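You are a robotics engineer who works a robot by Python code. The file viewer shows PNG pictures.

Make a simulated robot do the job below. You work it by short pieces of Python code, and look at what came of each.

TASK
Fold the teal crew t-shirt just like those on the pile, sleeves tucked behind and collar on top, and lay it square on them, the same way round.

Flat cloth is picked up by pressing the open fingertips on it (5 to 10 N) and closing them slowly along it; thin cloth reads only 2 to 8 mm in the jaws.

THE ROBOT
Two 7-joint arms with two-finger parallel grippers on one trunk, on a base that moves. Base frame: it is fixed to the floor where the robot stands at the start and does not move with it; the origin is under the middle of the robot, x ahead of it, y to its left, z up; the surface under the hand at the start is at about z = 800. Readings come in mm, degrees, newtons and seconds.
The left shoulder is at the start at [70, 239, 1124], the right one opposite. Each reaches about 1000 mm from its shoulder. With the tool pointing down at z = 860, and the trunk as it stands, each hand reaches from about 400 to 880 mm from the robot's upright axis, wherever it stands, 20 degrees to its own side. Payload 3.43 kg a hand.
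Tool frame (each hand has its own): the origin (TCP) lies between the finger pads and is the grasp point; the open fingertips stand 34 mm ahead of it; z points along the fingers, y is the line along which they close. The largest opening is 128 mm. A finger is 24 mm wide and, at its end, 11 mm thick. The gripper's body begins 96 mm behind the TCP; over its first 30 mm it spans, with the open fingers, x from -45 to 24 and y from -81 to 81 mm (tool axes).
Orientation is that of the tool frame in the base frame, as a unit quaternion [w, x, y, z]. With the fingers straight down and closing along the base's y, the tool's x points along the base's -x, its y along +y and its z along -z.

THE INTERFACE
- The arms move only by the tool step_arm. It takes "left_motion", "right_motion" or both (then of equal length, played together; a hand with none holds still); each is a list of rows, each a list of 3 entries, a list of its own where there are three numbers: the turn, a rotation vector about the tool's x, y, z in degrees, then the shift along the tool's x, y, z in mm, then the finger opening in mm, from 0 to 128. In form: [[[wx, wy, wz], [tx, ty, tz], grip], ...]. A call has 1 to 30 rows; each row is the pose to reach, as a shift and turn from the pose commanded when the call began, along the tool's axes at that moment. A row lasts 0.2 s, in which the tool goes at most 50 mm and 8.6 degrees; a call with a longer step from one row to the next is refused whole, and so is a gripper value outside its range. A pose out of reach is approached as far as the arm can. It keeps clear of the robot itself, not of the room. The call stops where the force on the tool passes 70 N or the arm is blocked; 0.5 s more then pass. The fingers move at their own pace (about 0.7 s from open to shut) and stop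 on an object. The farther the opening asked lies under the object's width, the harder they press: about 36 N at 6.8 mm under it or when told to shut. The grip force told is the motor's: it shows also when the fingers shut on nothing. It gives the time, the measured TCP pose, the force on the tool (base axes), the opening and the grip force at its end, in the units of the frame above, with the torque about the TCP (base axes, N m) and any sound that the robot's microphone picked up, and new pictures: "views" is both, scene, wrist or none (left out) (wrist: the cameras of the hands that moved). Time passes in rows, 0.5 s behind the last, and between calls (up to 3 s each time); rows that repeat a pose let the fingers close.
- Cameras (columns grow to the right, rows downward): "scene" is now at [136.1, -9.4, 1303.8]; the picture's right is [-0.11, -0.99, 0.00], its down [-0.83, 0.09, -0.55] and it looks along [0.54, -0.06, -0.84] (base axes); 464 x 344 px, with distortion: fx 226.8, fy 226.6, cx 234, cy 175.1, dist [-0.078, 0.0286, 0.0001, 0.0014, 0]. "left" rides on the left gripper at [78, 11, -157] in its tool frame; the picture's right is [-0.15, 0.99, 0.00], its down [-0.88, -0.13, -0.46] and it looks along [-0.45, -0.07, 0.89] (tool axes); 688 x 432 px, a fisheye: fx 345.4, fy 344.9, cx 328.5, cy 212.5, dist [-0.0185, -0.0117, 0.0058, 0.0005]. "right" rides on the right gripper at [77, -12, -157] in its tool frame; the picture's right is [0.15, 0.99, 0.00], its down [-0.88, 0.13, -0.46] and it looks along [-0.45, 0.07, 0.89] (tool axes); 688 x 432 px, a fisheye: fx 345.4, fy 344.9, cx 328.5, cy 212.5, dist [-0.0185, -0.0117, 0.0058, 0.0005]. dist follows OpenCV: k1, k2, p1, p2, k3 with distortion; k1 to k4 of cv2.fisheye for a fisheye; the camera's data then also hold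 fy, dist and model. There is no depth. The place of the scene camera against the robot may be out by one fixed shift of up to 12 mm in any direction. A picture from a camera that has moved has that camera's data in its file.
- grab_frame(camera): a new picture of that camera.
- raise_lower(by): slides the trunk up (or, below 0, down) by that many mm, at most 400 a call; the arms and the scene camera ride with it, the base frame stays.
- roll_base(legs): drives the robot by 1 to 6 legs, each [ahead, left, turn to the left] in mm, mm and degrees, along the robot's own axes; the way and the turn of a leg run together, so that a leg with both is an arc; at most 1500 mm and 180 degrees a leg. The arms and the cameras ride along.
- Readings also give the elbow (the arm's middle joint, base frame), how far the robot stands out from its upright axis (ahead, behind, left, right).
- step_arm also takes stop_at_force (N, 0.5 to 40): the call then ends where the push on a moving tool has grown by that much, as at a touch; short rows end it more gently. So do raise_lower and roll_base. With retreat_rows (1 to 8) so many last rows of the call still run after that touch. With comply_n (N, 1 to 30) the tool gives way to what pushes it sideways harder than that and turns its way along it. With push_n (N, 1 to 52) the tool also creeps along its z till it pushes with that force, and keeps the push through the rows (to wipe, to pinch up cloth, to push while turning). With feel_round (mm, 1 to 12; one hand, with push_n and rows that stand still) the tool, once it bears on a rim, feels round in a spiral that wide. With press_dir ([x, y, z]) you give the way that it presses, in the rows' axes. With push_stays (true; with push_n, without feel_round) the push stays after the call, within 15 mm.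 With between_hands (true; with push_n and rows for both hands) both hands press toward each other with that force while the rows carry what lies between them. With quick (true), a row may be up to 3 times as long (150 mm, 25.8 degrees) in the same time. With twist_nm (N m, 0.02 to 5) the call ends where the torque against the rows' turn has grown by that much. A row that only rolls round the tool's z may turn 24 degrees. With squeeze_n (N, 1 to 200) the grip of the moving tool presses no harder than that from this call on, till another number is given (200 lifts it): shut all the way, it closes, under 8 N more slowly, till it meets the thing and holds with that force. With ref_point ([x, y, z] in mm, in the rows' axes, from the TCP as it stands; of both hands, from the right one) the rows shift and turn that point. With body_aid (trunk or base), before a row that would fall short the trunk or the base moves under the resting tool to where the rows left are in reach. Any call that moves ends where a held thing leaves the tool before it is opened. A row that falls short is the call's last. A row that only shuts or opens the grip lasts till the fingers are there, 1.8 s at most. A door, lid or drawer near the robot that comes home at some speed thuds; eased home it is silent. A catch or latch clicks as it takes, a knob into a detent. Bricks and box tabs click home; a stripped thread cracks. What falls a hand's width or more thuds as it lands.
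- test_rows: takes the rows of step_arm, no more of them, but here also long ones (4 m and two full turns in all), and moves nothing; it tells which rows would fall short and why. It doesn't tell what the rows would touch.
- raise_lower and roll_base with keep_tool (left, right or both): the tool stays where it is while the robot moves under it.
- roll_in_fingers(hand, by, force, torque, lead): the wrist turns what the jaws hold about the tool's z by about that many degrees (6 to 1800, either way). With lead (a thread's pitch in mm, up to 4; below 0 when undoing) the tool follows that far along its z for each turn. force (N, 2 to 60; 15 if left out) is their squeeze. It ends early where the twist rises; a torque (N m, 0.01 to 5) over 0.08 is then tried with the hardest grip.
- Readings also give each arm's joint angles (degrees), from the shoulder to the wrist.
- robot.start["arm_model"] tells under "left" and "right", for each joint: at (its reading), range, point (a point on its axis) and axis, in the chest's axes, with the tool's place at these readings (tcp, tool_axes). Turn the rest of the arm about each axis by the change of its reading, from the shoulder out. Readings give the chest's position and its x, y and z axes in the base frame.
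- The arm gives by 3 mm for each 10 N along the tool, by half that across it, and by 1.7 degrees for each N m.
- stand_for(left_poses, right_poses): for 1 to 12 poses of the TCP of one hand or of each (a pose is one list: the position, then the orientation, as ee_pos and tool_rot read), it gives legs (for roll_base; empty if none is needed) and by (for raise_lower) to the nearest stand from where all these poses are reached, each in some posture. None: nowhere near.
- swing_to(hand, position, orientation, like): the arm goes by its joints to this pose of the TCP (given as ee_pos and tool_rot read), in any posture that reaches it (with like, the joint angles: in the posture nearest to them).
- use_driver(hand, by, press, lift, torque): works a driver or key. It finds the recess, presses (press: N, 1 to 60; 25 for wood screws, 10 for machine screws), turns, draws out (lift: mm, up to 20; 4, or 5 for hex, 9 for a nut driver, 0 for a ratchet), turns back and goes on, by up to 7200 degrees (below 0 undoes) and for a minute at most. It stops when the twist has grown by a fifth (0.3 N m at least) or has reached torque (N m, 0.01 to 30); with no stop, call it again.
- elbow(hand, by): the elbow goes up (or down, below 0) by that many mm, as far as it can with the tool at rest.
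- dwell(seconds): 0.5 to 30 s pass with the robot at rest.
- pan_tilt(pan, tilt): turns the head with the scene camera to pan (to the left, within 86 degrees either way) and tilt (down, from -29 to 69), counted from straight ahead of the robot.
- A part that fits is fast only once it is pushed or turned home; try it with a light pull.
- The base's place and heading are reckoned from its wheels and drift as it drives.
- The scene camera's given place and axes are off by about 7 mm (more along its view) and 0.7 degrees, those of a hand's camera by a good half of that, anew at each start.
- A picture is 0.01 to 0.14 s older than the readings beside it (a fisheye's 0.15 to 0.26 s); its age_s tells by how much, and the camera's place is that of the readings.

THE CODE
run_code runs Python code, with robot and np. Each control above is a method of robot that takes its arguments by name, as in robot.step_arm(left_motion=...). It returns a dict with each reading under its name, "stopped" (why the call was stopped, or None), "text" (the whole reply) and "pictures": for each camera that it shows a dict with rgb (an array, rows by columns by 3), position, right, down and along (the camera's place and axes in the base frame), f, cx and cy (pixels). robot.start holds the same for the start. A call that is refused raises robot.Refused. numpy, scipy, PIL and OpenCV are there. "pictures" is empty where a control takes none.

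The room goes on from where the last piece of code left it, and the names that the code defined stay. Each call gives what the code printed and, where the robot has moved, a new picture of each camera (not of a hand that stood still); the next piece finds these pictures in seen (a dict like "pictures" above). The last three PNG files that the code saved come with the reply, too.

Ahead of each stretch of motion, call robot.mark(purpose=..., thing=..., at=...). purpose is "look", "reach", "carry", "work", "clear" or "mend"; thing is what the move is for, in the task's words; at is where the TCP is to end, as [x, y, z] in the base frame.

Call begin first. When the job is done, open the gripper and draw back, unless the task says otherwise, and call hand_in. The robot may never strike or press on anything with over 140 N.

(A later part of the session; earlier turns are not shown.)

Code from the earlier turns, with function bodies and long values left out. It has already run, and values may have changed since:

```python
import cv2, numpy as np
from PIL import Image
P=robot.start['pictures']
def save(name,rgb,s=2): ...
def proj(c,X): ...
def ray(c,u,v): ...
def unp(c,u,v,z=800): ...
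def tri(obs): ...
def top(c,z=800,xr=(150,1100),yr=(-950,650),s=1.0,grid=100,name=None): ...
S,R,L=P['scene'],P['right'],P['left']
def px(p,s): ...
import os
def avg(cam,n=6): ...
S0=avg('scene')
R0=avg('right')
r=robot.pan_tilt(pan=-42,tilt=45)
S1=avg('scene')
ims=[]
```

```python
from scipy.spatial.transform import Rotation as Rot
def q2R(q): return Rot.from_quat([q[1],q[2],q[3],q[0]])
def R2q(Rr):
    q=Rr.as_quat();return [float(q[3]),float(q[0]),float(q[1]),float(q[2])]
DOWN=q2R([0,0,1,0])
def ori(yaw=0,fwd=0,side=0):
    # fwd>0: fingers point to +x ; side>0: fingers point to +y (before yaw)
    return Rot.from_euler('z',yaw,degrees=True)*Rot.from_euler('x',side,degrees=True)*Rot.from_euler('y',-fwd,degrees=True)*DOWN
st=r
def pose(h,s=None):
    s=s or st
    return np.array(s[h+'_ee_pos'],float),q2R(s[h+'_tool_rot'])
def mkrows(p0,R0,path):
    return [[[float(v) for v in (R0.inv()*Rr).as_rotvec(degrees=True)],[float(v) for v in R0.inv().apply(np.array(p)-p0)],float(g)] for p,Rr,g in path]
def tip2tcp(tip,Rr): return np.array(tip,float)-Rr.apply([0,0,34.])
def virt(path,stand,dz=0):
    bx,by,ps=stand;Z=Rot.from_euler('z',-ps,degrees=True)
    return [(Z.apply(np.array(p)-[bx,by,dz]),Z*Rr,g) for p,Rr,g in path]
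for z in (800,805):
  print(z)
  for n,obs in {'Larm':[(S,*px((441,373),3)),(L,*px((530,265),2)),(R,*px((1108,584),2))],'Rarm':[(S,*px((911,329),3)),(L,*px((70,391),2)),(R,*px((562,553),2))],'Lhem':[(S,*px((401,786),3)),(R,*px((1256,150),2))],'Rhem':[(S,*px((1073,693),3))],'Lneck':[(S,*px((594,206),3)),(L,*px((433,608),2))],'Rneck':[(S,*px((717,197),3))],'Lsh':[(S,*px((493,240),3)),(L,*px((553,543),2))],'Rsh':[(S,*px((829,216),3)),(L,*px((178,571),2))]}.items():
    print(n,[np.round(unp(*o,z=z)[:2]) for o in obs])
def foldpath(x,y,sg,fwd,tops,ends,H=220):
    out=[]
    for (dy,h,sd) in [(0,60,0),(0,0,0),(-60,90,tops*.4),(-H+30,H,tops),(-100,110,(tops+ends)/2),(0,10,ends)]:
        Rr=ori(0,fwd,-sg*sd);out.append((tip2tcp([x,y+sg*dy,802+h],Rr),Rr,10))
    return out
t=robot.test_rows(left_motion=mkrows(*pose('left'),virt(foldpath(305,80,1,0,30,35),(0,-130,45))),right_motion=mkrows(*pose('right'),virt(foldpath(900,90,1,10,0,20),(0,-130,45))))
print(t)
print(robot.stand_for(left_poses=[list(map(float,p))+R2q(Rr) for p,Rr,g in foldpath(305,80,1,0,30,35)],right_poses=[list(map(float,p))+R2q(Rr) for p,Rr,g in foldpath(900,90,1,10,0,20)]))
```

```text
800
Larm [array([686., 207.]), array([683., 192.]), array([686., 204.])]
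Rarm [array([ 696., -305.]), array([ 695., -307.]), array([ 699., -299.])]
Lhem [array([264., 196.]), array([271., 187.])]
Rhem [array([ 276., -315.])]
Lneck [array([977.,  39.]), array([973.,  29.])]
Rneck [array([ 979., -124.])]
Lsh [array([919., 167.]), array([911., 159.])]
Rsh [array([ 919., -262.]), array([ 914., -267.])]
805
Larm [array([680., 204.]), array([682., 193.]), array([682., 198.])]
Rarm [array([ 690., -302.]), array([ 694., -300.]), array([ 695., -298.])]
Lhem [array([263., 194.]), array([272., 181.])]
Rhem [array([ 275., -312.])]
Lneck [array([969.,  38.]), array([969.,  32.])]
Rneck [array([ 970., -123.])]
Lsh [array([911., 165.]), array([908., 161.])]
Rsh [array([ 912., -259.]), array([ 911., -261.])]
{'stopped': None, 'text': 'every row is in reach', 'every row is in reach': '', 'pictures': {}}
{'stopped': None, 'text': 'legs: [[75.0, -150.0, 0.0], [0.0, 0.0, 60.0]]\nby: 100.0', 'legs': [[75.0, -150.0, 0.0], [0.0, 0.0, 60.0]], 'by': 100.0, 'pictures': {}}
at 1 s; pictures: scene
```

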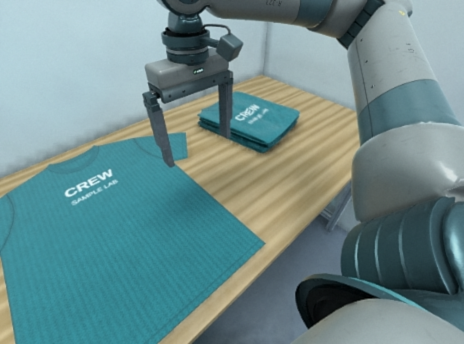

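```python
def T(lp,rp,stand=(0,0,0),dz=0):
    kw={}
    if lp: kw['left_motion']=mkrows(*pose('left'),virt(lp,stand,dz))
    if rp: kw['right_motion']=mkrows(*pose('right'),virt(rp,stand,dz))
    return robot.test_rows(**kw)['text']
print('clash:',T([([500,0,900],DOWN,10)],[([500,-20,900],DOWN,10)]))
print('clash2:',T([([300,-239,1000],DOWN,10)],[([800,-239,900],DOWN,10)]))
print('near:',T([([200,0,850],DOWN,10)],None))
for stand in [(0,-130,45),(30,-130,45),(50,-150,45),(50,-150,60),(30,-100,30),(60,-80,30)]:
  for fwd in (0,):
    print(stand,fwd,T(foldpath(305,80,1,0,30,35),foldpath(900,90,1,fwd,0,25),stand))
print()
for stand in [(0,-300,45),(30,-300,45),(30,-350,45),(50,-350,60),(30,-300,30),(30,-400,45)]:
  for fwd in (0,):
    print(stand,fwd,T(foldpath(305,-195,-1,0,0,20),foldpath(900,-185,-1,fwd,30,35),stand))
```

```text
clash: left hand would fall short: row 1 (row 1: the arm would meet the other arm; short by 37.0 mm and 0.0 degrees; another posture of the arm reaches the last pose; with body_aid the robot looks for a place from which the rows are in reach)
right hand would fall short: row 1 (row 1: the arm would meet the other arm; short by 26.0 mm and 0.0 degrees; another posture of the arm reaches the last pose; with body_aid the robot looks for a place from which the rows are in reach)
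clash2: left hand would fall short: row 1 (row 1: the arm would meet the other arm; short by 45.0 mm and 0.0 degrees; another posture of the arm reaches the last pose; with body_aid the robot looks for a place from which the rows are in reach)
right hand would fall short: row 1 (row 1: the arm would meet the other arm; short by 20.0 mm and 0.0 degrees; another posture of the arm reaches the last pose; with body_aid the robot looks for a place from which the rows are in reach)
near: left hand would fall short: row 1 (row 1: joint 4 at its end (1 is at the shoulder); short by 175.0 mm and 0.0 degrees; the last pose is in reach with the trunk moved by 150.0 mm; with body_aid the robot looks for a place from which the rows are in reach)
(0, -130, 45) 0 right hand would fall short: row 6 (row 6: the arm is stretched; short by 90.0 mm and 7.0 degrees; no clear posture reaches the last pose from here; it does with the base 200.0 mm ahead and 0.0 to the left; it does with the tool turned by [1.0, -29.0, 9.0] degrees about the base axes; with body_aid the robot looks for a place from which the rows are in reach)
(30, -130, 45) 0 right hand would fall short: row 6 (row 6: the arm is stretched; short by 42.0 mm and 4.0 degrees; no clear posture reaches the last pose from here; it does with the base 100.0 mm ahead and 0.0 to the left; it does with the tool turned by [1.0, -29.0, 9.0] degrees about the base axes; with body_aid the robot looks for a place from which the rows are in reach)
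(50, -150, 45) 0 right hand would fall short: row 6 (row 6: the arm is stretched; short by 33.0 mm and 3.0 degrees; no clear posture reaches the last pose from here; it does with the base 100.0 mm ahead and 0.0 to the left; it does with the tool turned by [1.0, -29.0, 9.0] degrees about the base axes; with body_aid the robot looks for a place from which the rows are in reach)
(50, -150, 60) 0 left hand would fall short: row 4 (row 4: the arm would meet the other arm; short by 14.0 mm and 1.0 degrees; another posture of the arm reaches the last pose; with body_aid the robot looks for a place from which the rows are in reach)
(30, -100, 30) 0 right hand would fall short: row 1, 2, 6 (row 1: the arm is stretched; short by 11.0 mm and 1.0 degrees; no clear posture reaches the last pose from here; it does with the base 200.0 mm ahead and 0.0 to the left; with body_aid the robot looks for a place from which the rows are in reach)
(60, -80, 30) 0 left hand would fall short: row 5, 6 (row 5: joint 4 at its end (1 is at the shoulder); short by 24.0 mm and 1.0 degrees; another posture of the arm reaches the last pose; with body_aid the robot looks for a place from which the rows are in reach)
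right hand would fall short: row 6 (row 6: the arm is stretched; short by 57.0 mm and 5.0 degrees; no clear posture reaches the last pose from here; it does with the base 100.0 mm ahead and 0.0 to the left; it does with the tool turned by [9.0, -27.0, 9.0] degrees about the base axes; with body_aid the robot looks for a place from which the rows are in reach)

(0, -300, 45) 0 every row is in reach
(30, -300, 45) 0 every row is in reach
(30, -350, 45) 0 every row is in reach
(50, -350, 60) 0 left hand would fall short: row 6 (row 6: joint 2 at its end (1 is at the shoulder); short by 12.0 mm and 1.0 degrees; the last pose is in reach with the trunk moved by 150.0 mm; with body_aid the robot looks for a place from which the rows are in reach)
(30, -300, 30) 0 right hand would fall short: row 4 (row 4: the arm is stretched; short by 45.0 mm and 4.0 degrees; another posture of the arm reaches the last pose; with body_aid the robot looks for a place from which the rows are in reach)
(30, -400, 45) 0 every row is in reach
at 1 s; pictures: scene
```

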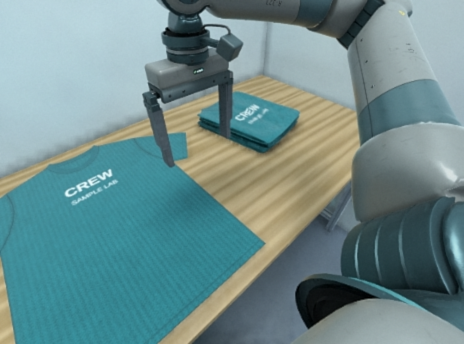

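```python
print('left wall foot',unp(S0,116,312,0),unp(S0,113,335,0),' right wall foot',unp(S0,437,272,0),unp(S0,450,288,0))
def fp(x,y,sg,fwd,tops,ends,H=240,D=200,over=10):
    out=[]
    for (d,h,sd) in [(0,80,0),(0,0,0),(60,90,tops*.4),(D,H,tops),(100,110,(tops+ends)/2),(30,70,ends),(-over,10,ends)]:
        Rr=ori(0,fwd,-sg*sd);out.append((tip2tcp([x,y-sg*d,802+h],Rr),Rr,10))
    return out
import re
def short(t): return 'OK' if t.startswith('every') else ' | '.join(re.findall(r'(left|right) hand would fall short: (row [\d, ]+)\(row \d+: ([^;]+); short by ([\d.]+)',t).__repr__().split('), ('))
for fwd in (0,10):
 for ps in (40,45,52):
  for bx in (20,45):
   for by in (-60,-90,-120):
    print(fwd,(bx,by,ps),short(T(fp(303,80,1,0,30,30),fp(905,92,1,fwd,10,25),(bx,by,ps))))
```

```text
left wall foot [223.60688142 584.23148524   0.        ] [125.039739   584.54858991   0.        ]  right wall foot [  211.50376067 -1155.94761678     0.        ] [  128.03676894 -1177.14939032     0.        ]
0 (20, -60, 40) [('left', 'row 4 ', 'the arm would meet the other arm', '26.0' | 'right', 'row 6, 7 ', 'the arm is stretched', '7.0')]
0 (20, -90, 40) [('right', 'row 6, 7 ', 'the arm is stretched', '32.0')]
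0 (20, -120, 40) [('right', 'row 6, 7 ', 'the arm is stretched', '57.0')]
0 (45, -60, 40) [('left', 'row 4 ', 'the arm would meet the other arm', '33.0' | 'right', 'row 7 ', 'the arm is stretched', '13.0')]
0 (45, -90, 40) [('right', 'row 7 ', 'the arm is stretched', '62.0')]
0 (45, -120, 40) [('right', 'row 6, 7 ', 'the arm is stretched', '20.0')]
0 (20, -60, 45) [('left', 'row 4, 5 ', 'the arm would meet the other arm', '46.0' | 'right', 'row 7 ', 'the arm is stretched', '21.0')]
0 (20, -90, 45) [('left', 'row 4 ', 'the arm would meet the other arm', '18.0' | 'right', 'row 7 ', 'the arm is stretched', '68.0')]
0 (20, -120, 45) [('right', 'row 6, 7 ', 'the arm is stretched', '24.0')]
0 (45, -60, 45) [('left', 'row 4, 5 ', 'the arm would meet the other arm', '57.0')]
0 (45, -90, 45) [('left', 'row 4 ', 'the arm would meet the other arm', '27.0' | 'right', 'row 7 ', 'the arm is stretched', '8.0')]
0 (45, -120, 45) [('right', 'row 7 ', 'the arm is stretched', '54.0')]
0 (20, -60, 52) [('left', 'row 4, 5 ', 'the arm would meet the other arm', '83.0')]
0 (20, -90, 52) [('left', 'row 4, 5 ', 'the arm would meet the other arm', '50.0')]
0 (20, -120, 52) [('left', 'row 4 ', 'the arm would meet the other arm', '21.0' | 'right', 'row 7 ', 'the arm is stretched', '37.0')]
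0 (45, -60, 52) [('left', 'row 4, 5 ', 'the arm would meet the other arm', '93.0')]
0 (45, -90, 52) [('left', 'row 4, 5 ', 'the arm would meet the other arm', '59.0')]
0 (45, -120, 52) [('left', 'row 4 ', 'the arm would meet the other arm', '28.0')]
10 (20, -60, 40) [('left', 'row 4 ', 'the arm would meet the other arm', '22.0')]
10 (20, -90, 40) [('right', 'row 7 ', 'the arm is stretched', '9.0')]
10 (20, -120, 40) [('right', 'row 7 ', 'the arm is stretched', '56.0')]
10 (45, -60, 40) [('left', 'row 4 ', 'the arm would meet the other arm', '33.0')]
10 (45, -90, 40) OK
10 (45, -120, 40) [('right', 'row 7 ', 'the arm is stretched', '3.0')]
10 (20, -60, 45) [('left', 'row 4, 5 ', 'the arm would meet the other arm', '45.0')]
10 (20, -90, 45) [('left', 'row 4 ', 'the arm would meet the other arm', '16.0')]
10 (20, -120, 45) OK
10 (45, -60, 45) [('left', 'row 4, 5 ', 'the arm would meet the other arm', '57.0')]
10 (45, -90, 45) [('left', 'row 4 ', 'the arm would meet the other arm', '27.0')]
10 (45, -120, 45) OK
10 (20, -60, 52) [('left', 'row 4, 5 ', 'the arm would meet the other arm', '82.0')]
10 (20, -90, 52) [('left', 'row 4, 5 ', 'the arm would meet the other arm', '49.0')]
10 (20, -120, 52) [('left', 'row 4 ', 'the arm would meet the other arm', '20.0')]
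10 (45, -60, 52) [('left', 'row 4, 5 ', 'the arm would meet the other arm', '93.0')]
10 (45, -90, 52) [('left', 'row 4, 5 ', 'the arm would meet the other arm', '59.0')]
10 (45, -120, 52) [('left', 'row 4 ', 'the arm would meet the other arm', '28.0')]
at 1 s; pictures: scene
```

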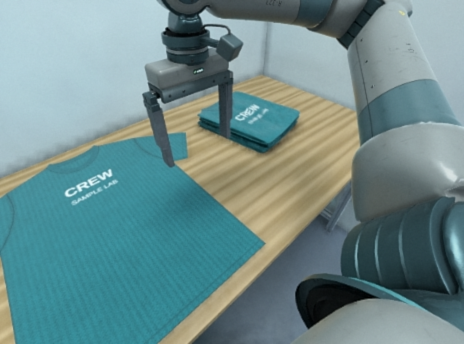

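```python
def fp(x,y,sg,f0,f1,tops,ends,H=240,D=205,over=20):
    out=[]
    for (d,h,sd,f) in [(0,80,0,f0),(0,0,0,f0),(60,90,tops*.4,(f0+f1)/2),(D,H,tops,f1),(100,110,(tops+ends)/2,f1),(30,70,ends,f1),(-over,10,ends,f1)]:
        Rr=ori(0,f,-sg*sd);out.append((tip2tcp([x,y-sg*d,802+h],Rr),Rr,10))
    return out
for ps in (42,45,48):
  for bx in (20,45):
   for by in (-100,-130,-160):
    print((bx,by,ps),short(T(fp(303,80,1,0,0,35,35),fp(908,92,1,6,20,15,30),(bx,by,ps))))
```

```text
(20, -100, 42) OK
(20, -130, 42) [('right', 'row 7 ', 'the arm is stretched', '7.0')]
(20, -160, 42) [('right', 'row 7 ', 'the arm is stretched', '48.0')]
(45, -100, 42) OK
(45, -130, 42) OK
(45, -160, 42) [('right', 'row 7 ', 'the arm is stretched', '10.0')]
(20, -100, 45) OK
(20, -130, 45) OK
(20, -160, 45) [('right', 'row 7 ', 'the arm is stretched', '21.0')]
(45, -100, 45) [('left', 'row 4 ', 'the arm would meet the other arm', '15.0')]
(45, -130, 45) OK
(45, -160, 45) OK
(20, -100, 48) [('left', 'row 4 ', 'the arm would meet the other arm', '18.0')]
(20, -130, 48) OK
(20, -160, 48) OK
(45, -100, 48) [('left', 'row 4 ', 'the arm would meet the other arm', '31.0')]
(45, -130, 48) OK
(45, -160, 48) OK
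at 1 s; pictures: scene
```

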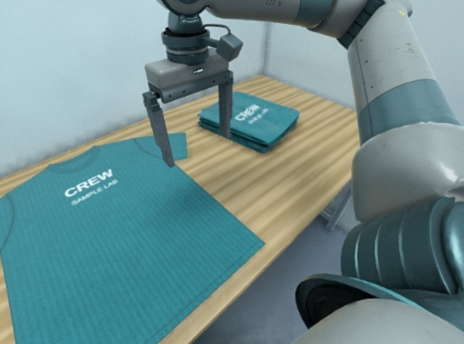

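```python
from scipy.interpolate import PchipInterpolator, CubicSpline
def cur(h,s=None):
    p,Rr=pose(h,s);tip=p+Rr.apply([0,0,34.])
    e=(Rr*DOWN.inv()).as_euler('ZXY',degrees=True)
    return np.array([*tip,e[0],-e[2],e[1],(s or st)[h+'_gripper_width']])
def w2p(w):
    Rr=ori(w[3],w[4],w[5]);return (tip2tcp(w[:3],Rr),Rr,float(np.clip(w[6],0,128)))
def ease(n,a=0.25):
    t=np.linspace(0,1,1001);v=np.minimum(1,np.minimum(t,1-t)/a+0.05);s=np.cumsum(v);s=(s-s[0])/(s[-1]-s[0])
    return np.interp(np.arange(1,n+1)/n,t,s)
def interp(W,n,ts=None,a=0.25):
    W=np.array(W,float)
    if ts is None:
        d=np.linalg.norm(np.diff(W[:,:3],axis=0),axis=1)+3*np.linalg.norm(np.diff(W[:,3:6],axis=0),axis=1)+1e-3
        ts=np.r_[0,np.cumsum(d)]
    ts=np.array(ts,float);ts/=ts[-1]
    return PchipInterpolator(ts,W)(ease(n,a))
cmd={}
def base_of(h): return w2p(cmd[h])[:2] if h in cmd else pose(h)
def start(h): return cmd[h].copy() if h in cmd else cur(h)
def rowsW(h,Ws): return mkrows(*base_of(h),[w2p(w) for w in Ws])
def brief(r):
    print('t',r['clock'],'stopped:',r['stopped'])
    for h in ('left','right'):
        print(' ',h,np.round(cur(h,r),1),'F',r[h+'_ft_force'],'grip',r[h+'_grasp_force'],'q',r[h+'_joint angles'])
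    ex=[l for l in r['text'].split('\n') if not re.match(r'(left_|right_|clock|trunk travel|stands|chest axes|head pan)',l)]
    print(' ',' | '.join(ex))
def go(Lw=None,Rw=None,test=True,**kw):
    global st
    m={}
    if Lw is not None: m['left_motion']=rowsW('left',Lw)
    if Rw is not None: m['right_motion']=rowsW('right',Rw)
    if test:
        t=robot.test_rows(**m)['text']
        if not t.startswith('every'): print('NOT MOVED:',t);return None
    r=robot.step_arm(**m,**kw);st=r
    for h,Wv in (('left',Lw),('right',Rw)):
        if Wv is not None:
            if r['stopped'] or 'push_n' in kw: cmd.pop(h,None)
            else: cmd[h]=np.array(Wv[-1],float)
    brief(r);return r
def drive(x,y,hd,**kw):
    global st
    x0,y0,h0=st['robot x, y, heading'];th=np.radians(hd-h0)
    d=Rot.from_euler('z',-h0,degrees=True).apply([x-x0,y-y0,0])[:2]
    if abs(th)>1e-3:
        V=np.array([[np.sin(th),-(1-np.cos(th))],[1-np.cos(th),np.sin(th)]])/th;d=np.linalg.solve(V,d)
    r=robot.roll_base(legs=[[float(d[0]),float(d[1]),float(hd-h0)]],**kw);st=r;cmd.clear();brief(r);return r
def w_virt(w,stand,now=None):
    now=now or st['robot x, y, heading']
    w=np.array(w,float);d=Rot.from_euler('z',now[2]-stand[2],degrees=True).apply([w[0]-stand[0],w[1]-stand[1],0])
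    w[0]=d[0]+now[0];w[1]=d[1]+now[1];w[3]+=now[2]-stand[2];return w
A=(35,-130,46)
Lg=w_virt([303,80,900,1,0,0,50],A);Rg=w_virt([905,92,900,1,6,0,50],A)
print(cur('left'),Lg,cur('right'),Rg)
robot.mark(purpose='reach',thing='teal crew t-shirt, left fold line at hem and shoulder',at=[303,80,934])
r=go(interp([cur('left'),Lg],15),interp([cur('right'),Rg],15))
if r and not r['stopped']:
    r=drive(*A)
```

```text
[ 6.65632000e+02  2.81200000e+02  1.06300007e+03 -0.00000000e+00
 -1.14591521e-01  0.00000000e+00  1.28000000e+02] [335.79147517 -45.22737125 900.         -44.8          0.
   0.          50.        ] [ 4.51232068e+02 -2.63531932e+02  1.02040014e+03 -1.14706112e-01
 -1.14706112e-01  1.14476700e-01  1.28000000e+02] [ 764.08779438 -468.44157582  900.          -44.8           6.
    0.           50.        ]
t 5.8 stopped: None
  left [ 3.347e+02 -4.540e+01  9.006e+02 -4.470e+01  0.000e+00  3.000e-01
  5.090e+01] F [0.0, 0.2, -0.3] grip 0.1 q [110.7, 5.1, -98.7, 130.8, 101.5, -71.9, 77.6]
  right [ 763.7 -467.8  901.6  -44.5    6.    -0.    50.9] F [-0.8, -0.5, -0.2] grip 0.1 q [98.3, 42.4, -99.0, 58.3, -88.4, 87.2, -119.9]
  left joints allow a turn about the tool's z of: [250.0, -140.0] | right joints allow a turn about the tool's z of: [290.0, -50.0] | robot x, y, heading: [-1.6, 0.5, 0.2] | chest position: [4.8, -1.8, 1124.0]
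t 8.3 stopped: None
  left [3.023e+02 7.720e+01 9.005e+02 6.000e-01 0.000e+00 1.000e-01 5.090e+01] F [0.1, -0.2, -0.4] grip 0.0 q [110.7, 5.1, -98.7, 130.9, 101.5, -71.9, 77.7]
  right [ 9.045e+02  8.490e+01  9.021e+02  8.000e-01  6.100e+00 -0.000e+00
  5.090e+01] F [-0.3, -0.7, -0.1] grip 0.1 q [98.4, 42.4, -99.0, 58.3, -88.5, 87.3, -119.8]
  robot x, y, heading: [32.6, -131.1, 45.3] | chest position: [39.8, -126.8, 1124.0]
at 8 s; pictures: scene, right, left
```

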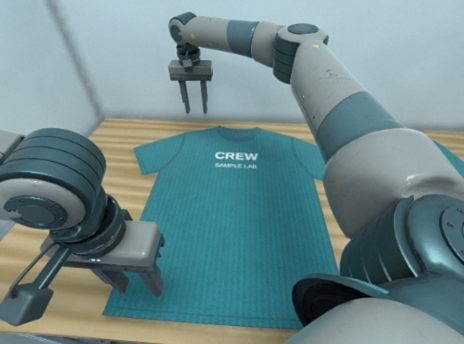

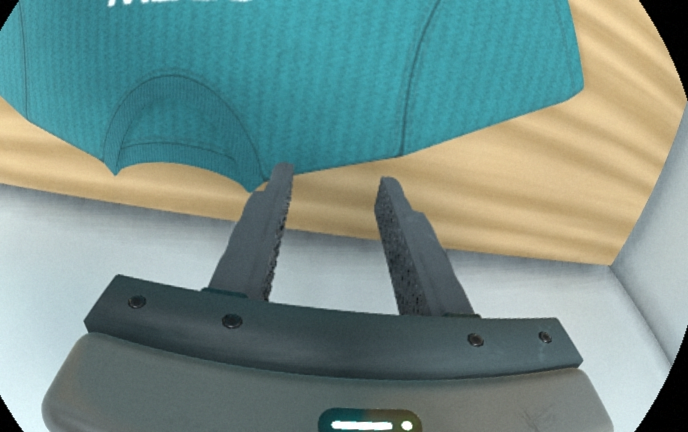

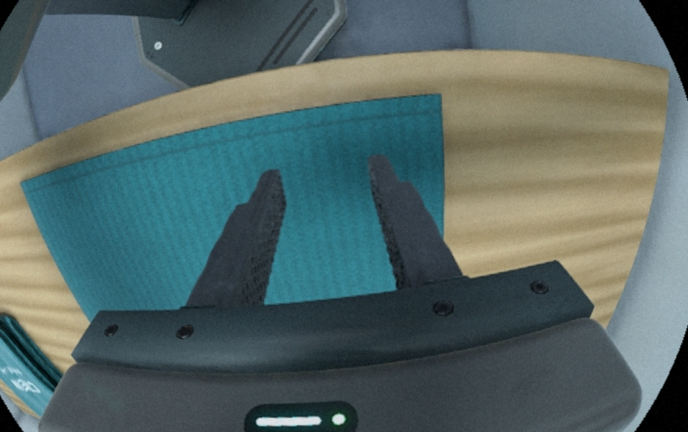

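```python
np.set_printoptions(suppress=True,precision=1,linewidth=150)
S2=avg('scene');R2=avg('right');L2=avg('left')
top(R2,z=802,xr=(740,1040),yr=(-320,380),s=2,grid=50,name='a.png')
top(L2,z=802,xr=(200,450),yr=(-350,300),s=2,grid=50,name='b.png')
top(S2,z=802,xr=(200,1040),yr=(-500,450),s=1,grid=50,name='c.png')
for z in (798,802,806):
  print(z,'hemL',unp(L2,440.5,94,z),'hemR',unp(L2,21,183,z),'neckL',unp(R2,250,192,z),'neckR',unp(R2,115,176,z),'shL',unp(R2,402,156,z),'slv',unp(R2,584,90,z))
```

```text
798 hemL [270.4 180.6 798. ] hemR [ 276.5 -319.   798. ] neckL [981.2  18.5 798. ] neckR [ 984.6 -137.4  798. ] shL [919.8 153.3 798. ] slv [804.3 324.6 798. ]
802 hemL [269.8 179.3 802. ] hemR [ 275.8 -313.5  802. ] neckL [978.8  19.2 802. ] neckR [ 982.1 -134.4  802. ] shL [918.2 152.1 802. ] slv [804.4 321.  802. ]
806 hemL [269.2 178.  806. ] hemR [ 275.  -307.9  806. ] neckL [976.4  20.  806. ] neckR [ 979.6 -131.5  806. ] shL [916.6 151.  806. ] slv [804.4 317.5 806. ]
at 8 s; pictures: a.png, b.png, c.png
```

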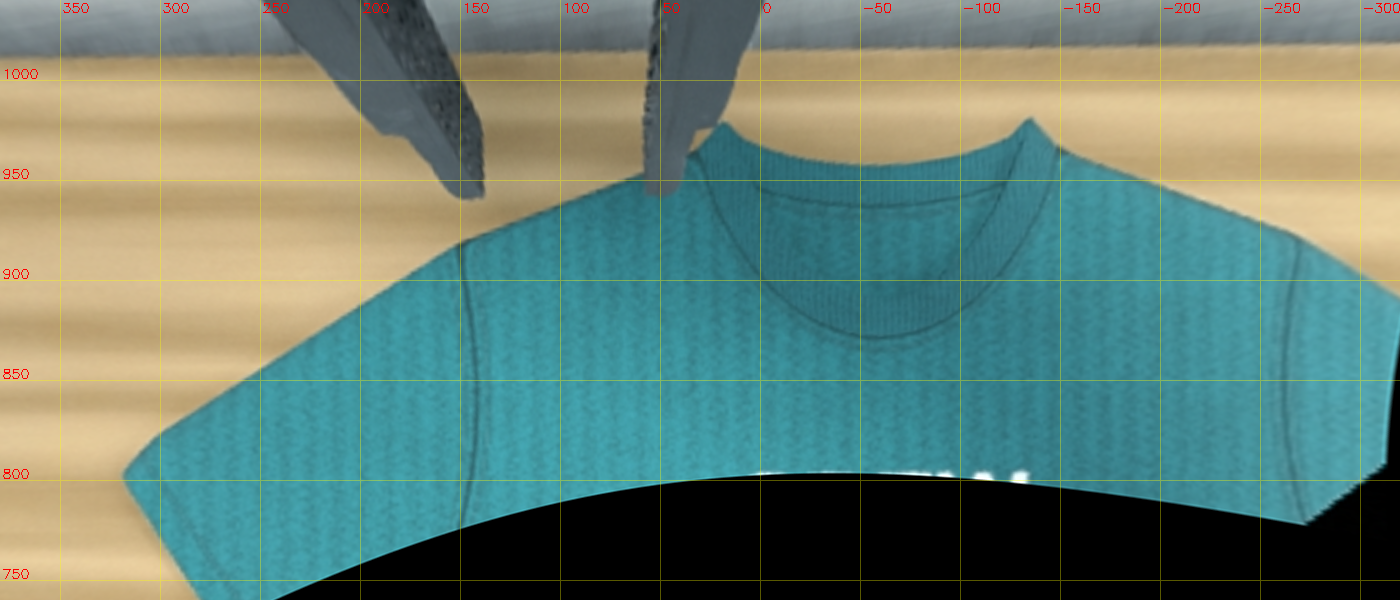

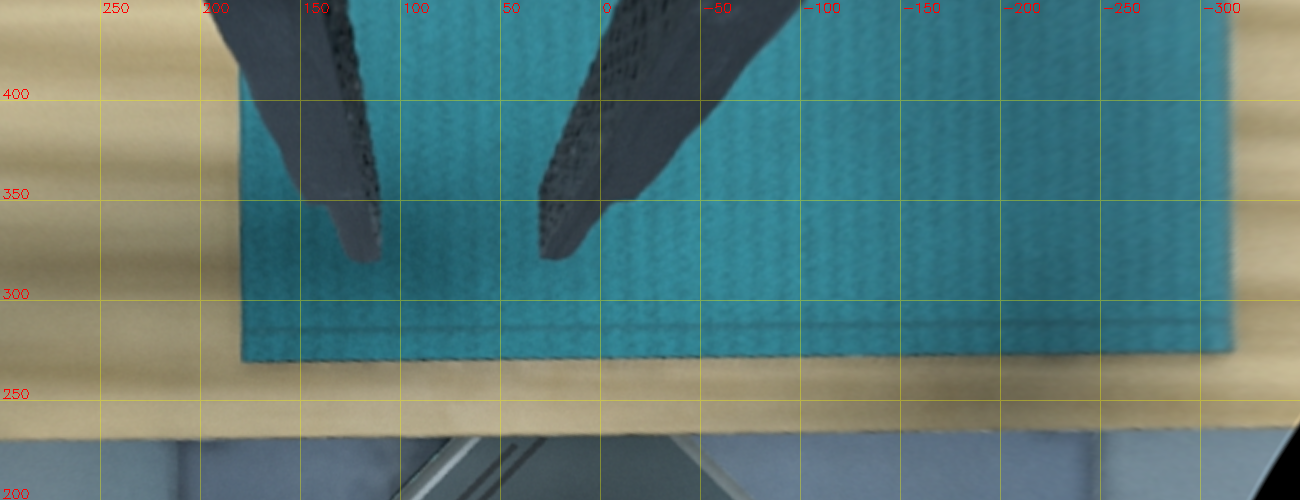

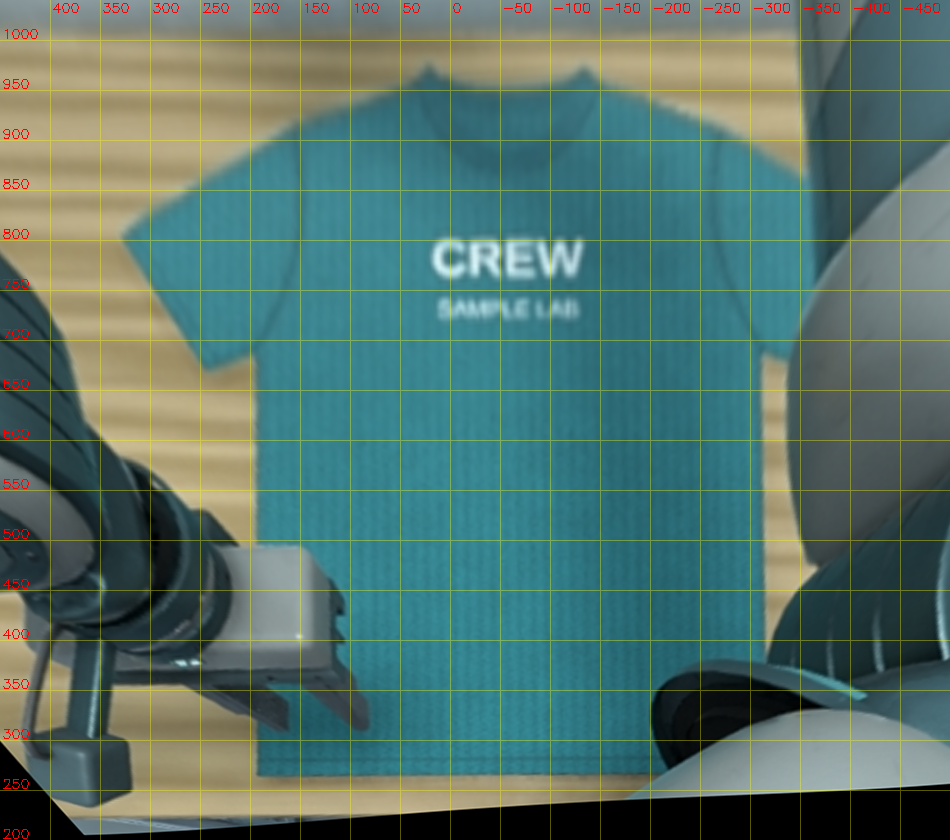

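```python
robot.mark(purpose='reach',thing='teal crew t-shirt, left fold line at hem and shoulder',at=[302,72,836])
Lg=[302,72.5,811,0.8,0,0,50];Rg=[908,80.5,812,0.8,3,0,50]
r=go(interp([cur('left'),Lg],6),interp([cur('right'),Rg],6))
def still(h,gs):
    return [[[0,0,0],[0,0,0],float(g)] for g in gs]
if r and not r['stopped']:
    r=robot.step_arm(left_motion=still('left',[50]*5),right_motion=still('right',[50]*5),push_n=7);st=r;cmd.clear();brief(r)
```

```text
t 10.2 stopped: None
  left [302.4  72.3 811.    0.6   0.    0.1  50.9] F [-0.1, 0.0, 0.0] grip 0.1 q [102.2, 1.7, -107.9, 130.9, 87.7, -69.1, 83.1]
  right [908.5  80.3 812.    0.8   3.2  -0.3  50.9] F [-0.1, -0.3, 0.3] grip 0.2 q [90.3, 41.1, -98.5, 53.2, -87.8, 81.7, -123.3]
  left joints allow a turn about the tool's z of: [250.0, -90.0] | right joints allow a turn about the tool's z of: [290.0, -40.0] | robot x, y, heading: [32.7, -131.1, 45.3] | chest position: [40.0, -126.8, 1124.0]
t 12.2 stopped: None
  left [302.4  72.3 802.6   0.6   0.    0.1  49.9] F [-0.8, 0.1, 8.1] grip 0.0 q [101.3, 1.5, -108.8, 130.5, 86.5, -68.9, 83.1]
  right [908.7  80.8 802.9   0.7   3.    0.1  48.3] F [-0.2, -0.9, 7.6] grip 0.9 q [89.3, 40.8, -98.2, 52.2, -87.6, 80.8, -123.9]
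  left joints allow a turn about the tool's z of: [250.0, -90.0] | right joints allow a turn about the tool's z of: [290.0, -40.0] | robot x, y, heading: [32.6, -131.1, 45.3] | chest position: [38.6, -127.2, 1124.1]
at 12 s; pictures: scene, right, left
```

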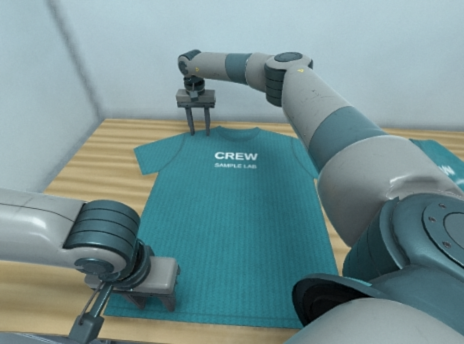

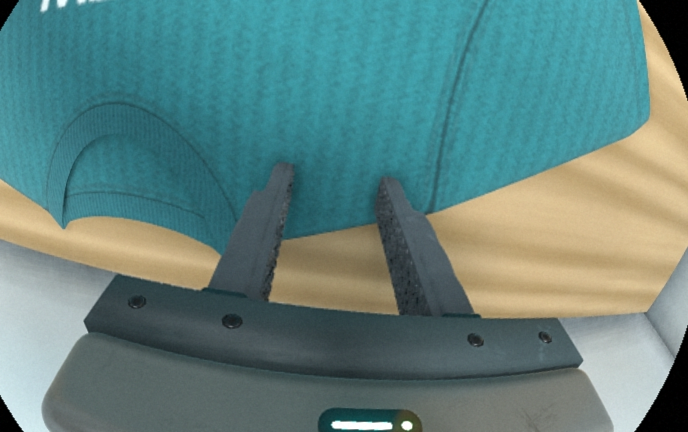

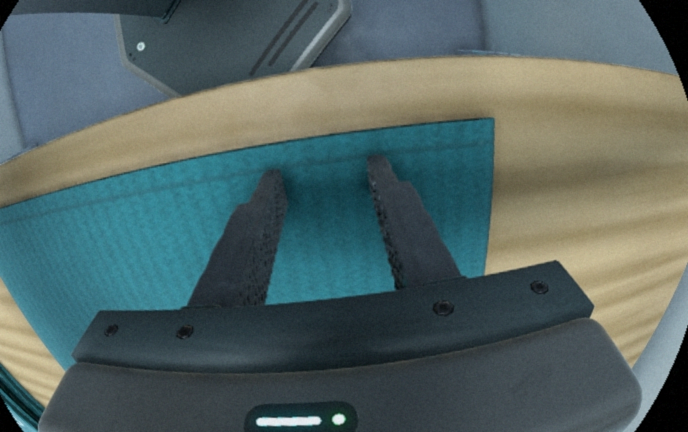

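```python
robot.mark(purpose='work',thing='teal crew t-shirt, pinch the left fold line',at=[302,72,836])
gs=[45,40,35,30,25,20,15,10,5,0]
r=robot.step_arm(left_motion=still('left',gs),right_motion=still('right',gs),push_n=7);st=r;cmd.clear();brief(r)
```

```text
t 19.3 stopped: None
  left [302.6  71.9 802.7   0.6   0.1  -0.    4.5] F [-0.1, 0.2, 5.8] grip 6.2 q [101.2, 1.6, -108.7, 130.6, 86.4, -68.9, 83.2]
  right [908.8  80.6 802.9   0.5   2.9   0.2   5.1] F [-1.5, -0.4, 6.8] grip 5.3 q [89.2, 40.8, -98.1, 52.1, -87.6, 80.9, -123.9]
  left joints allow a turn about the tool's z of: [250.0, -90.0] | right joints allow a turn about the tool's z of: [290.0, -40.0] | robot x, y, heading: [32.6, -131.0, 45.3] | chest position: [38.7, -127.2, 1124.1]
at 19 s; pictures: scene, right, left
```

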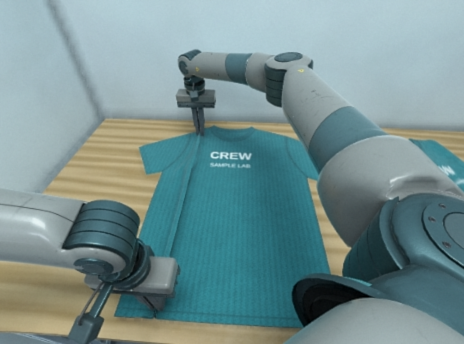

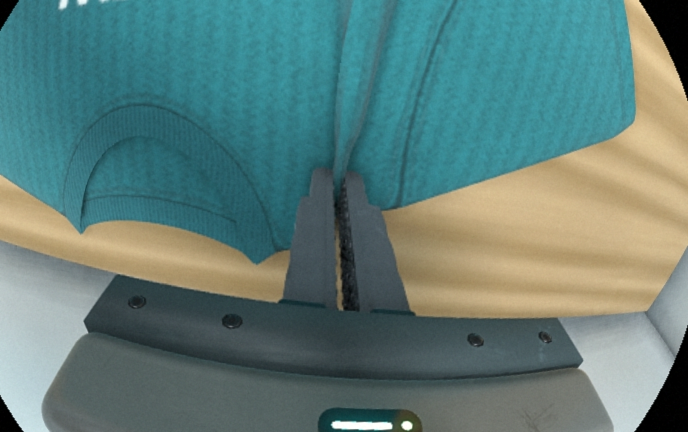

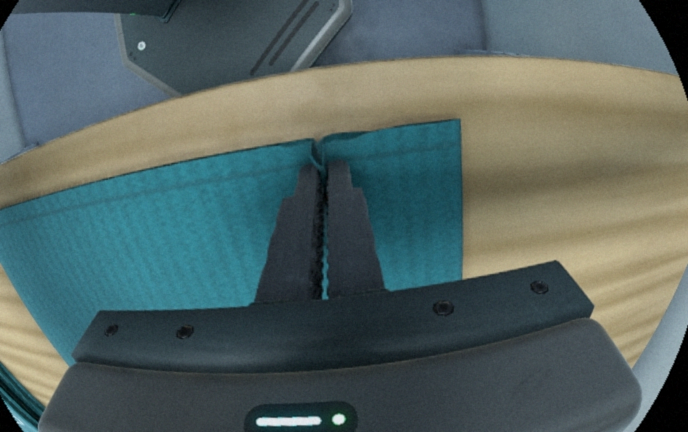

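```python
g=robot.grab_frame(camera='left');print(g['text'])
L3=avg('left',3);R3=avg('right',3);S3=avg('scene',3)
save('a.png',np.hstack([L3['rgb'][100:260,240:420],R3['rgb'][100:260,250:430]]),4)
top(S3,z=804,xr=(200,1040),yr=(-500,450),s=1,grid=50,name='c.png')
```

```text
taken
at 19 s; pictures: a.png, c.png
```

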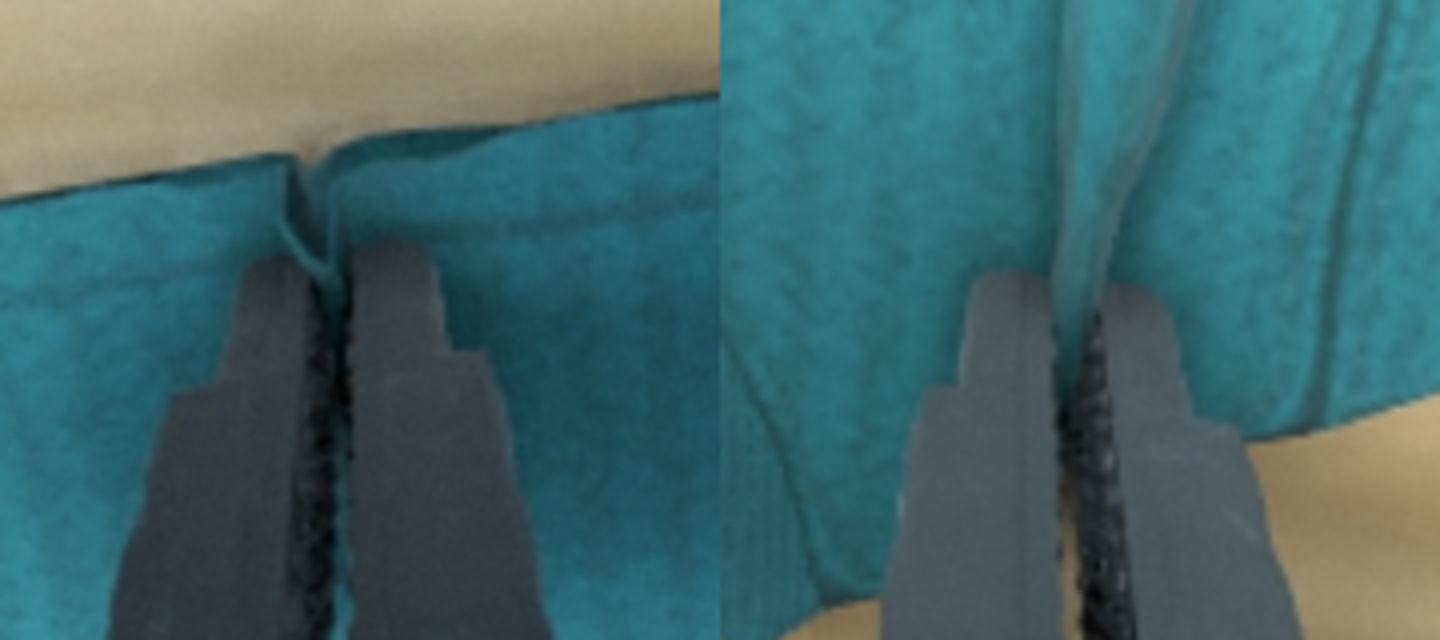

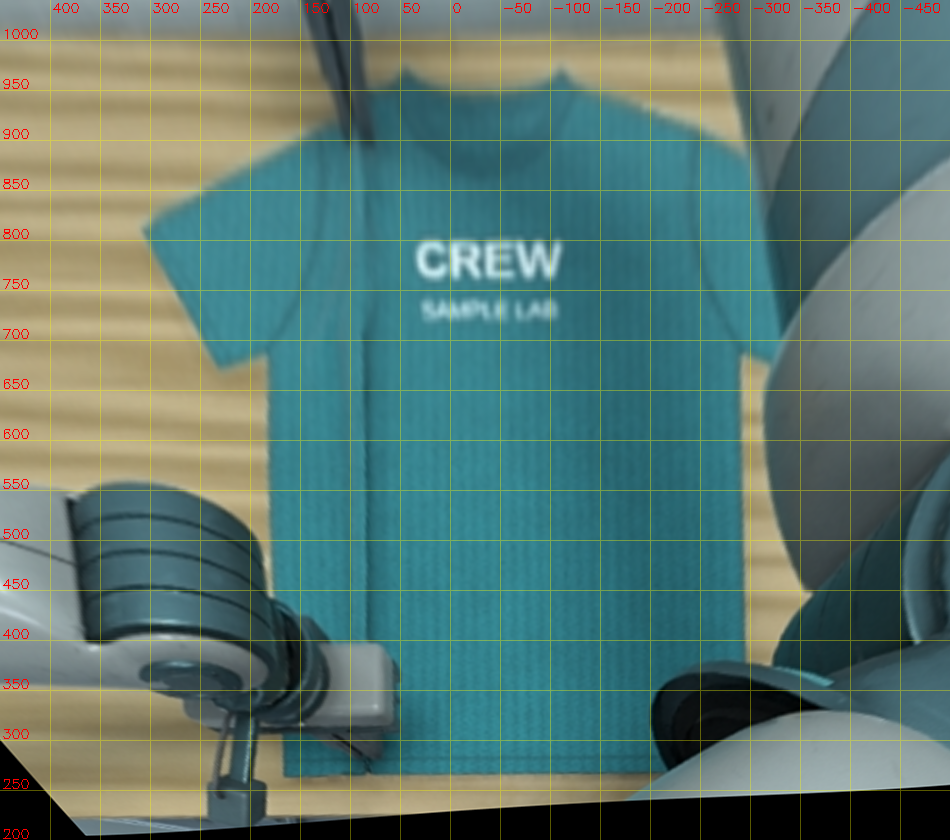

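```python
robot.mark(purpose='work',thing='teal crew t-shirt, lift the left fold line so the side hangs',at=[302,-105,1065])
l0=cur('left');r0=cur('right');l0[6]=0;r0[6]=0
XL,YL,XR,YR=302.5,72,909,80.6
def ridge(seq,sg,XL,YL,XR,YR,yaw=0.7):
    # seq rows: d inward, h, sideL, sideR, fwdL, fwdR, spread
    Lw=[[XL-s/2,YL-sg*d,803+h,yaw,fl,-sg*a,0] for d,h,a,b,fl,fr,s in seq]
    Rw=[[XR+s/2,YR-sg*d,803+h,yaw,fr,-sg*b,0] for d,h,a,b,fl,fr,s in seq]
    return np.array(Lw,float),np.array(Rw,float)
up=interp([[0,0,0,0,0,3,0],[8,25,2,1,0,4,0],[70,100,14,6,0,10,2],[195,235,35,15,0,18,3]],16)
dn=interp([[195,235,35,15,0,18,3],[95,110,35,22,0,20,3],[25,65,35,28,0,20,3],[-20,10,35,30,0,20,3]],12)
Lw,Rw=ridge(np.vstack([up,dn]),1,XL,YL,XR,YR)
print(robot.test_rows(left_motion=rowsW('left',Lw),right_motion=rowsW('right',Rw))['text'])
r=go(Lw[:16],Rw[:16])
```

```text
every row is in reach
t 23.0 stopped: None
  left [ 302.3 -123.1 1035.8    1.2    0.1  -34.7    4.2] F [2.3, -1.0, -0.5] grip 6.0 q [105.1, 0.2, -77.1, 127.3, 113.0, -56.2, 83.8]
  right [ 910.5 -114.7 1034.5    1.    18.   -15.1    5.1] F [-1.5, -1.0, -1.6] grip 4.7 q [115.6, 60.3, -103.9, 82.6, -102.1, 104.9, -121.5]
  left joints allow a turn about the tool's z of: [260.0, -130.0] | right joints allow a turn about the tool's z of: [290.0, -50.0] | robot x, y, heading: [32.6, -131.1, 45.3] | chest position: [40.0, -128.0, 1124.7]
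at 23 s; pictures: scene, right, left
```

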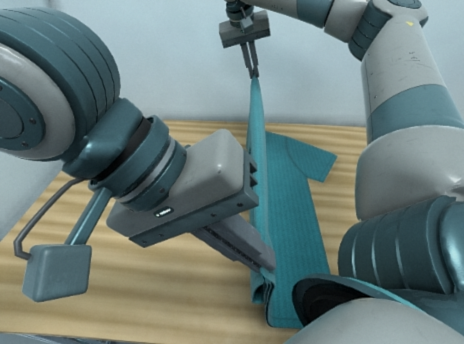

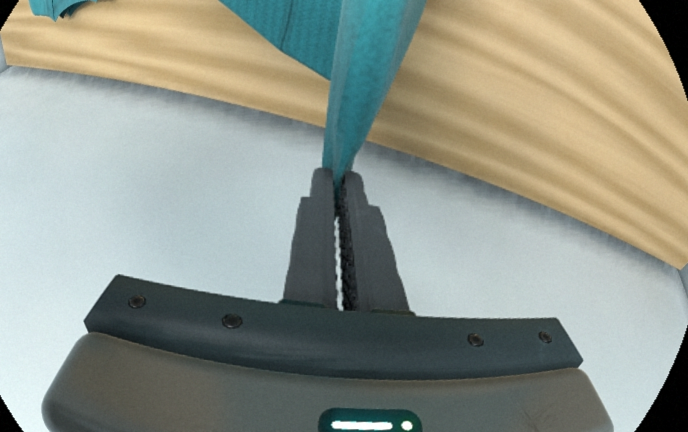

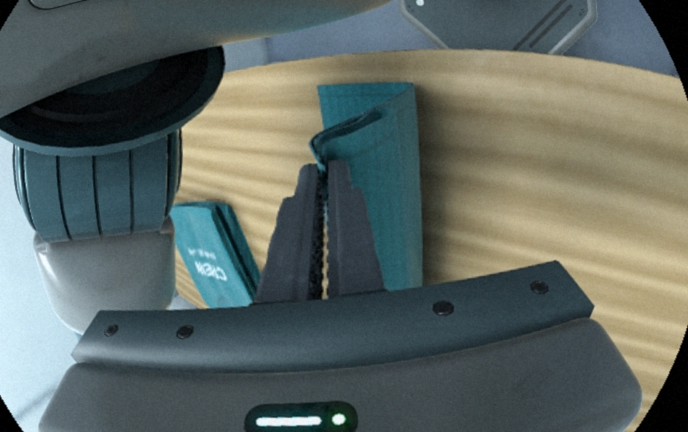

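```python
L3=avg('left',4);R3=avg('right',4);S3=avg('scene',4)
def gam(a,g=0.75): return (255*(a/255.)**g).astype(np.uint8)
save('a.png',gam(L3['rgb'][60:320,250:500]),4)
save('b.png',gam(S3['rgb'][60:344,200:350]),4)
save('c.png',R3['rgb'][0:220,180:480],4)
```

```text
at 24 s; pictures: a.png, b.png, c.png
```

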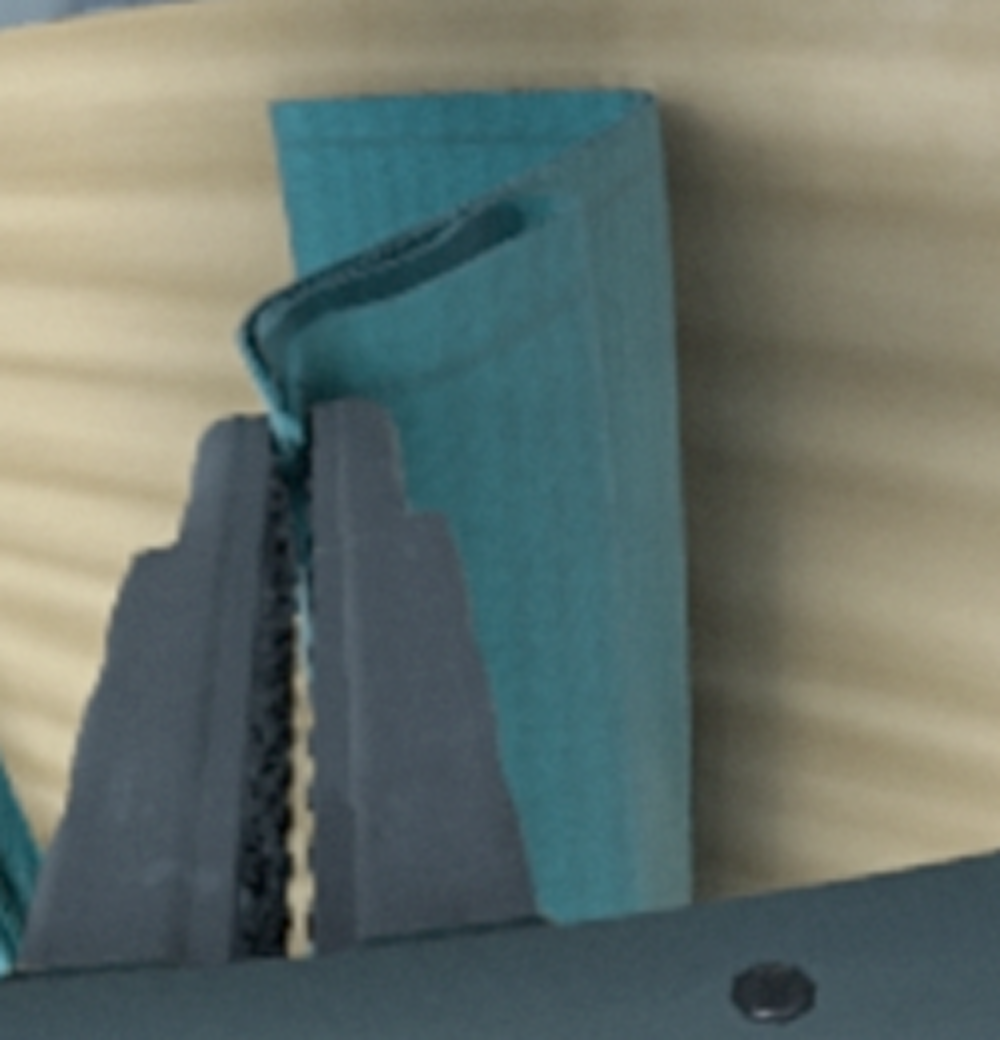

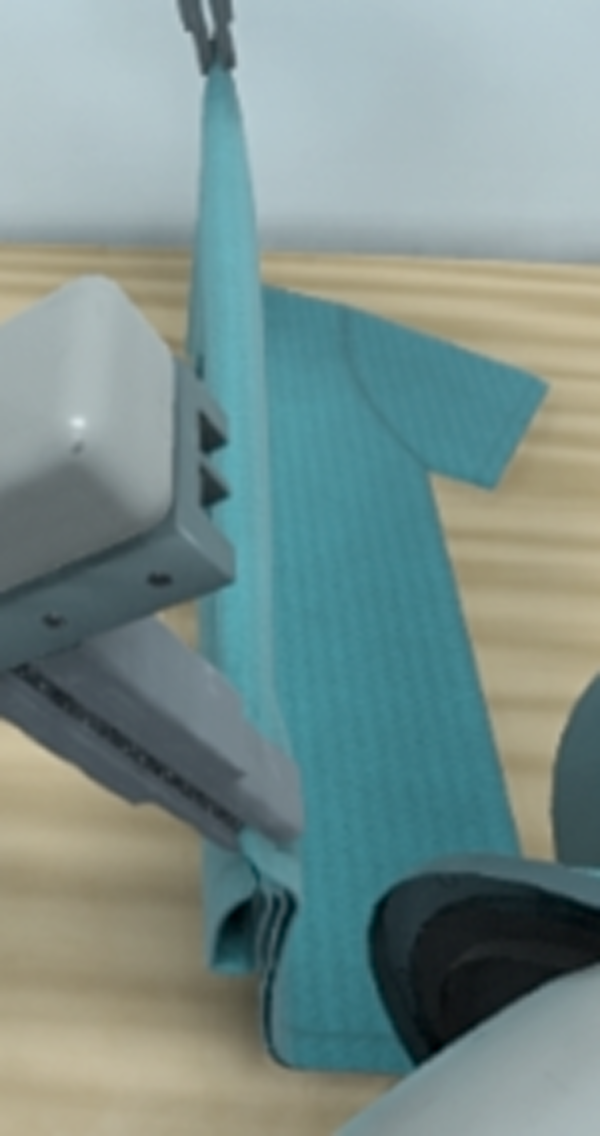

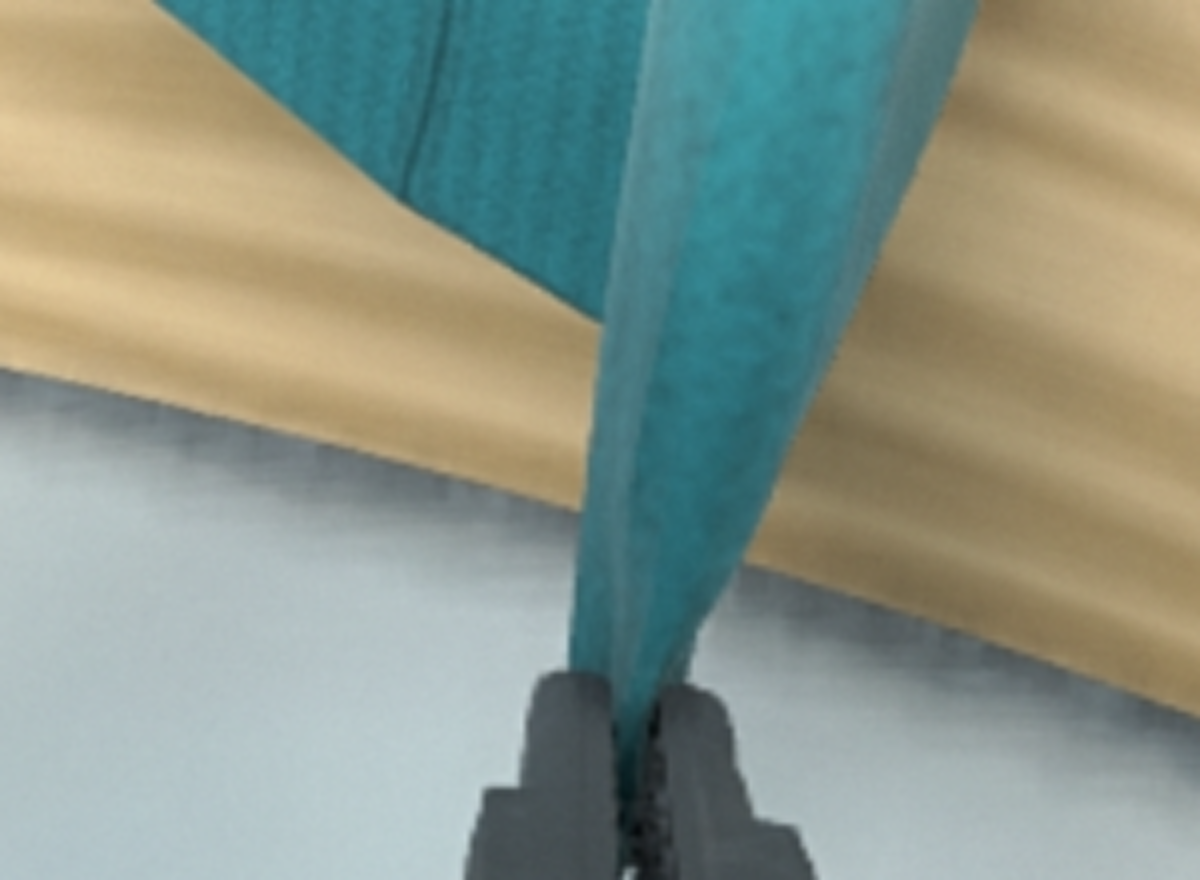

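```python
robot.mark(purpose='work',thing='teal crew t-shirt, lay the left fold over its side and sleeve',at=[302,120,843])
dn=interp([[195,235,35,15,0,18,3],[182,208,35,17,0,19,3],[88,104,37,24,0,20,3],[55,76,38,28,0,21,3],[8,44,40,32,0,22,3],[-28,13,40,35,0,22,3]],18)
Lw,Rw=ridge(dn,1,XL,YL,XR,YR)
r=go(Lw,Rw)
```

```text
t 28.7 stopped: None
  left [300.3 100.6 813.5   0.8   0.1 -40.2   4.2] F [2.6, -1.1, 0.6] grip 5.9 q [78.5, 31.4, -93.2, 122.5, 106.9, -59.5, 38.1]
  right [910.4 108.8 811.6   0.8  22.2 -35.2   5.1] F [-1.6, -2.7, -1.0] grip 5.0 q [88.0, 18.6, -111.1, 37.5, -109.6, 94.9, -122.2]
  left joints allow a turn about the tool's z of: [210.0, -180.0] | right joints allow a turn about the tool's z of: [300.0, -50.0] | robot x, y, heading: [32.6, -131.1, 45.3] | chest position: [39.0, -125.4, 1122.2]
at 29 s; pictures: scene, right, left
```

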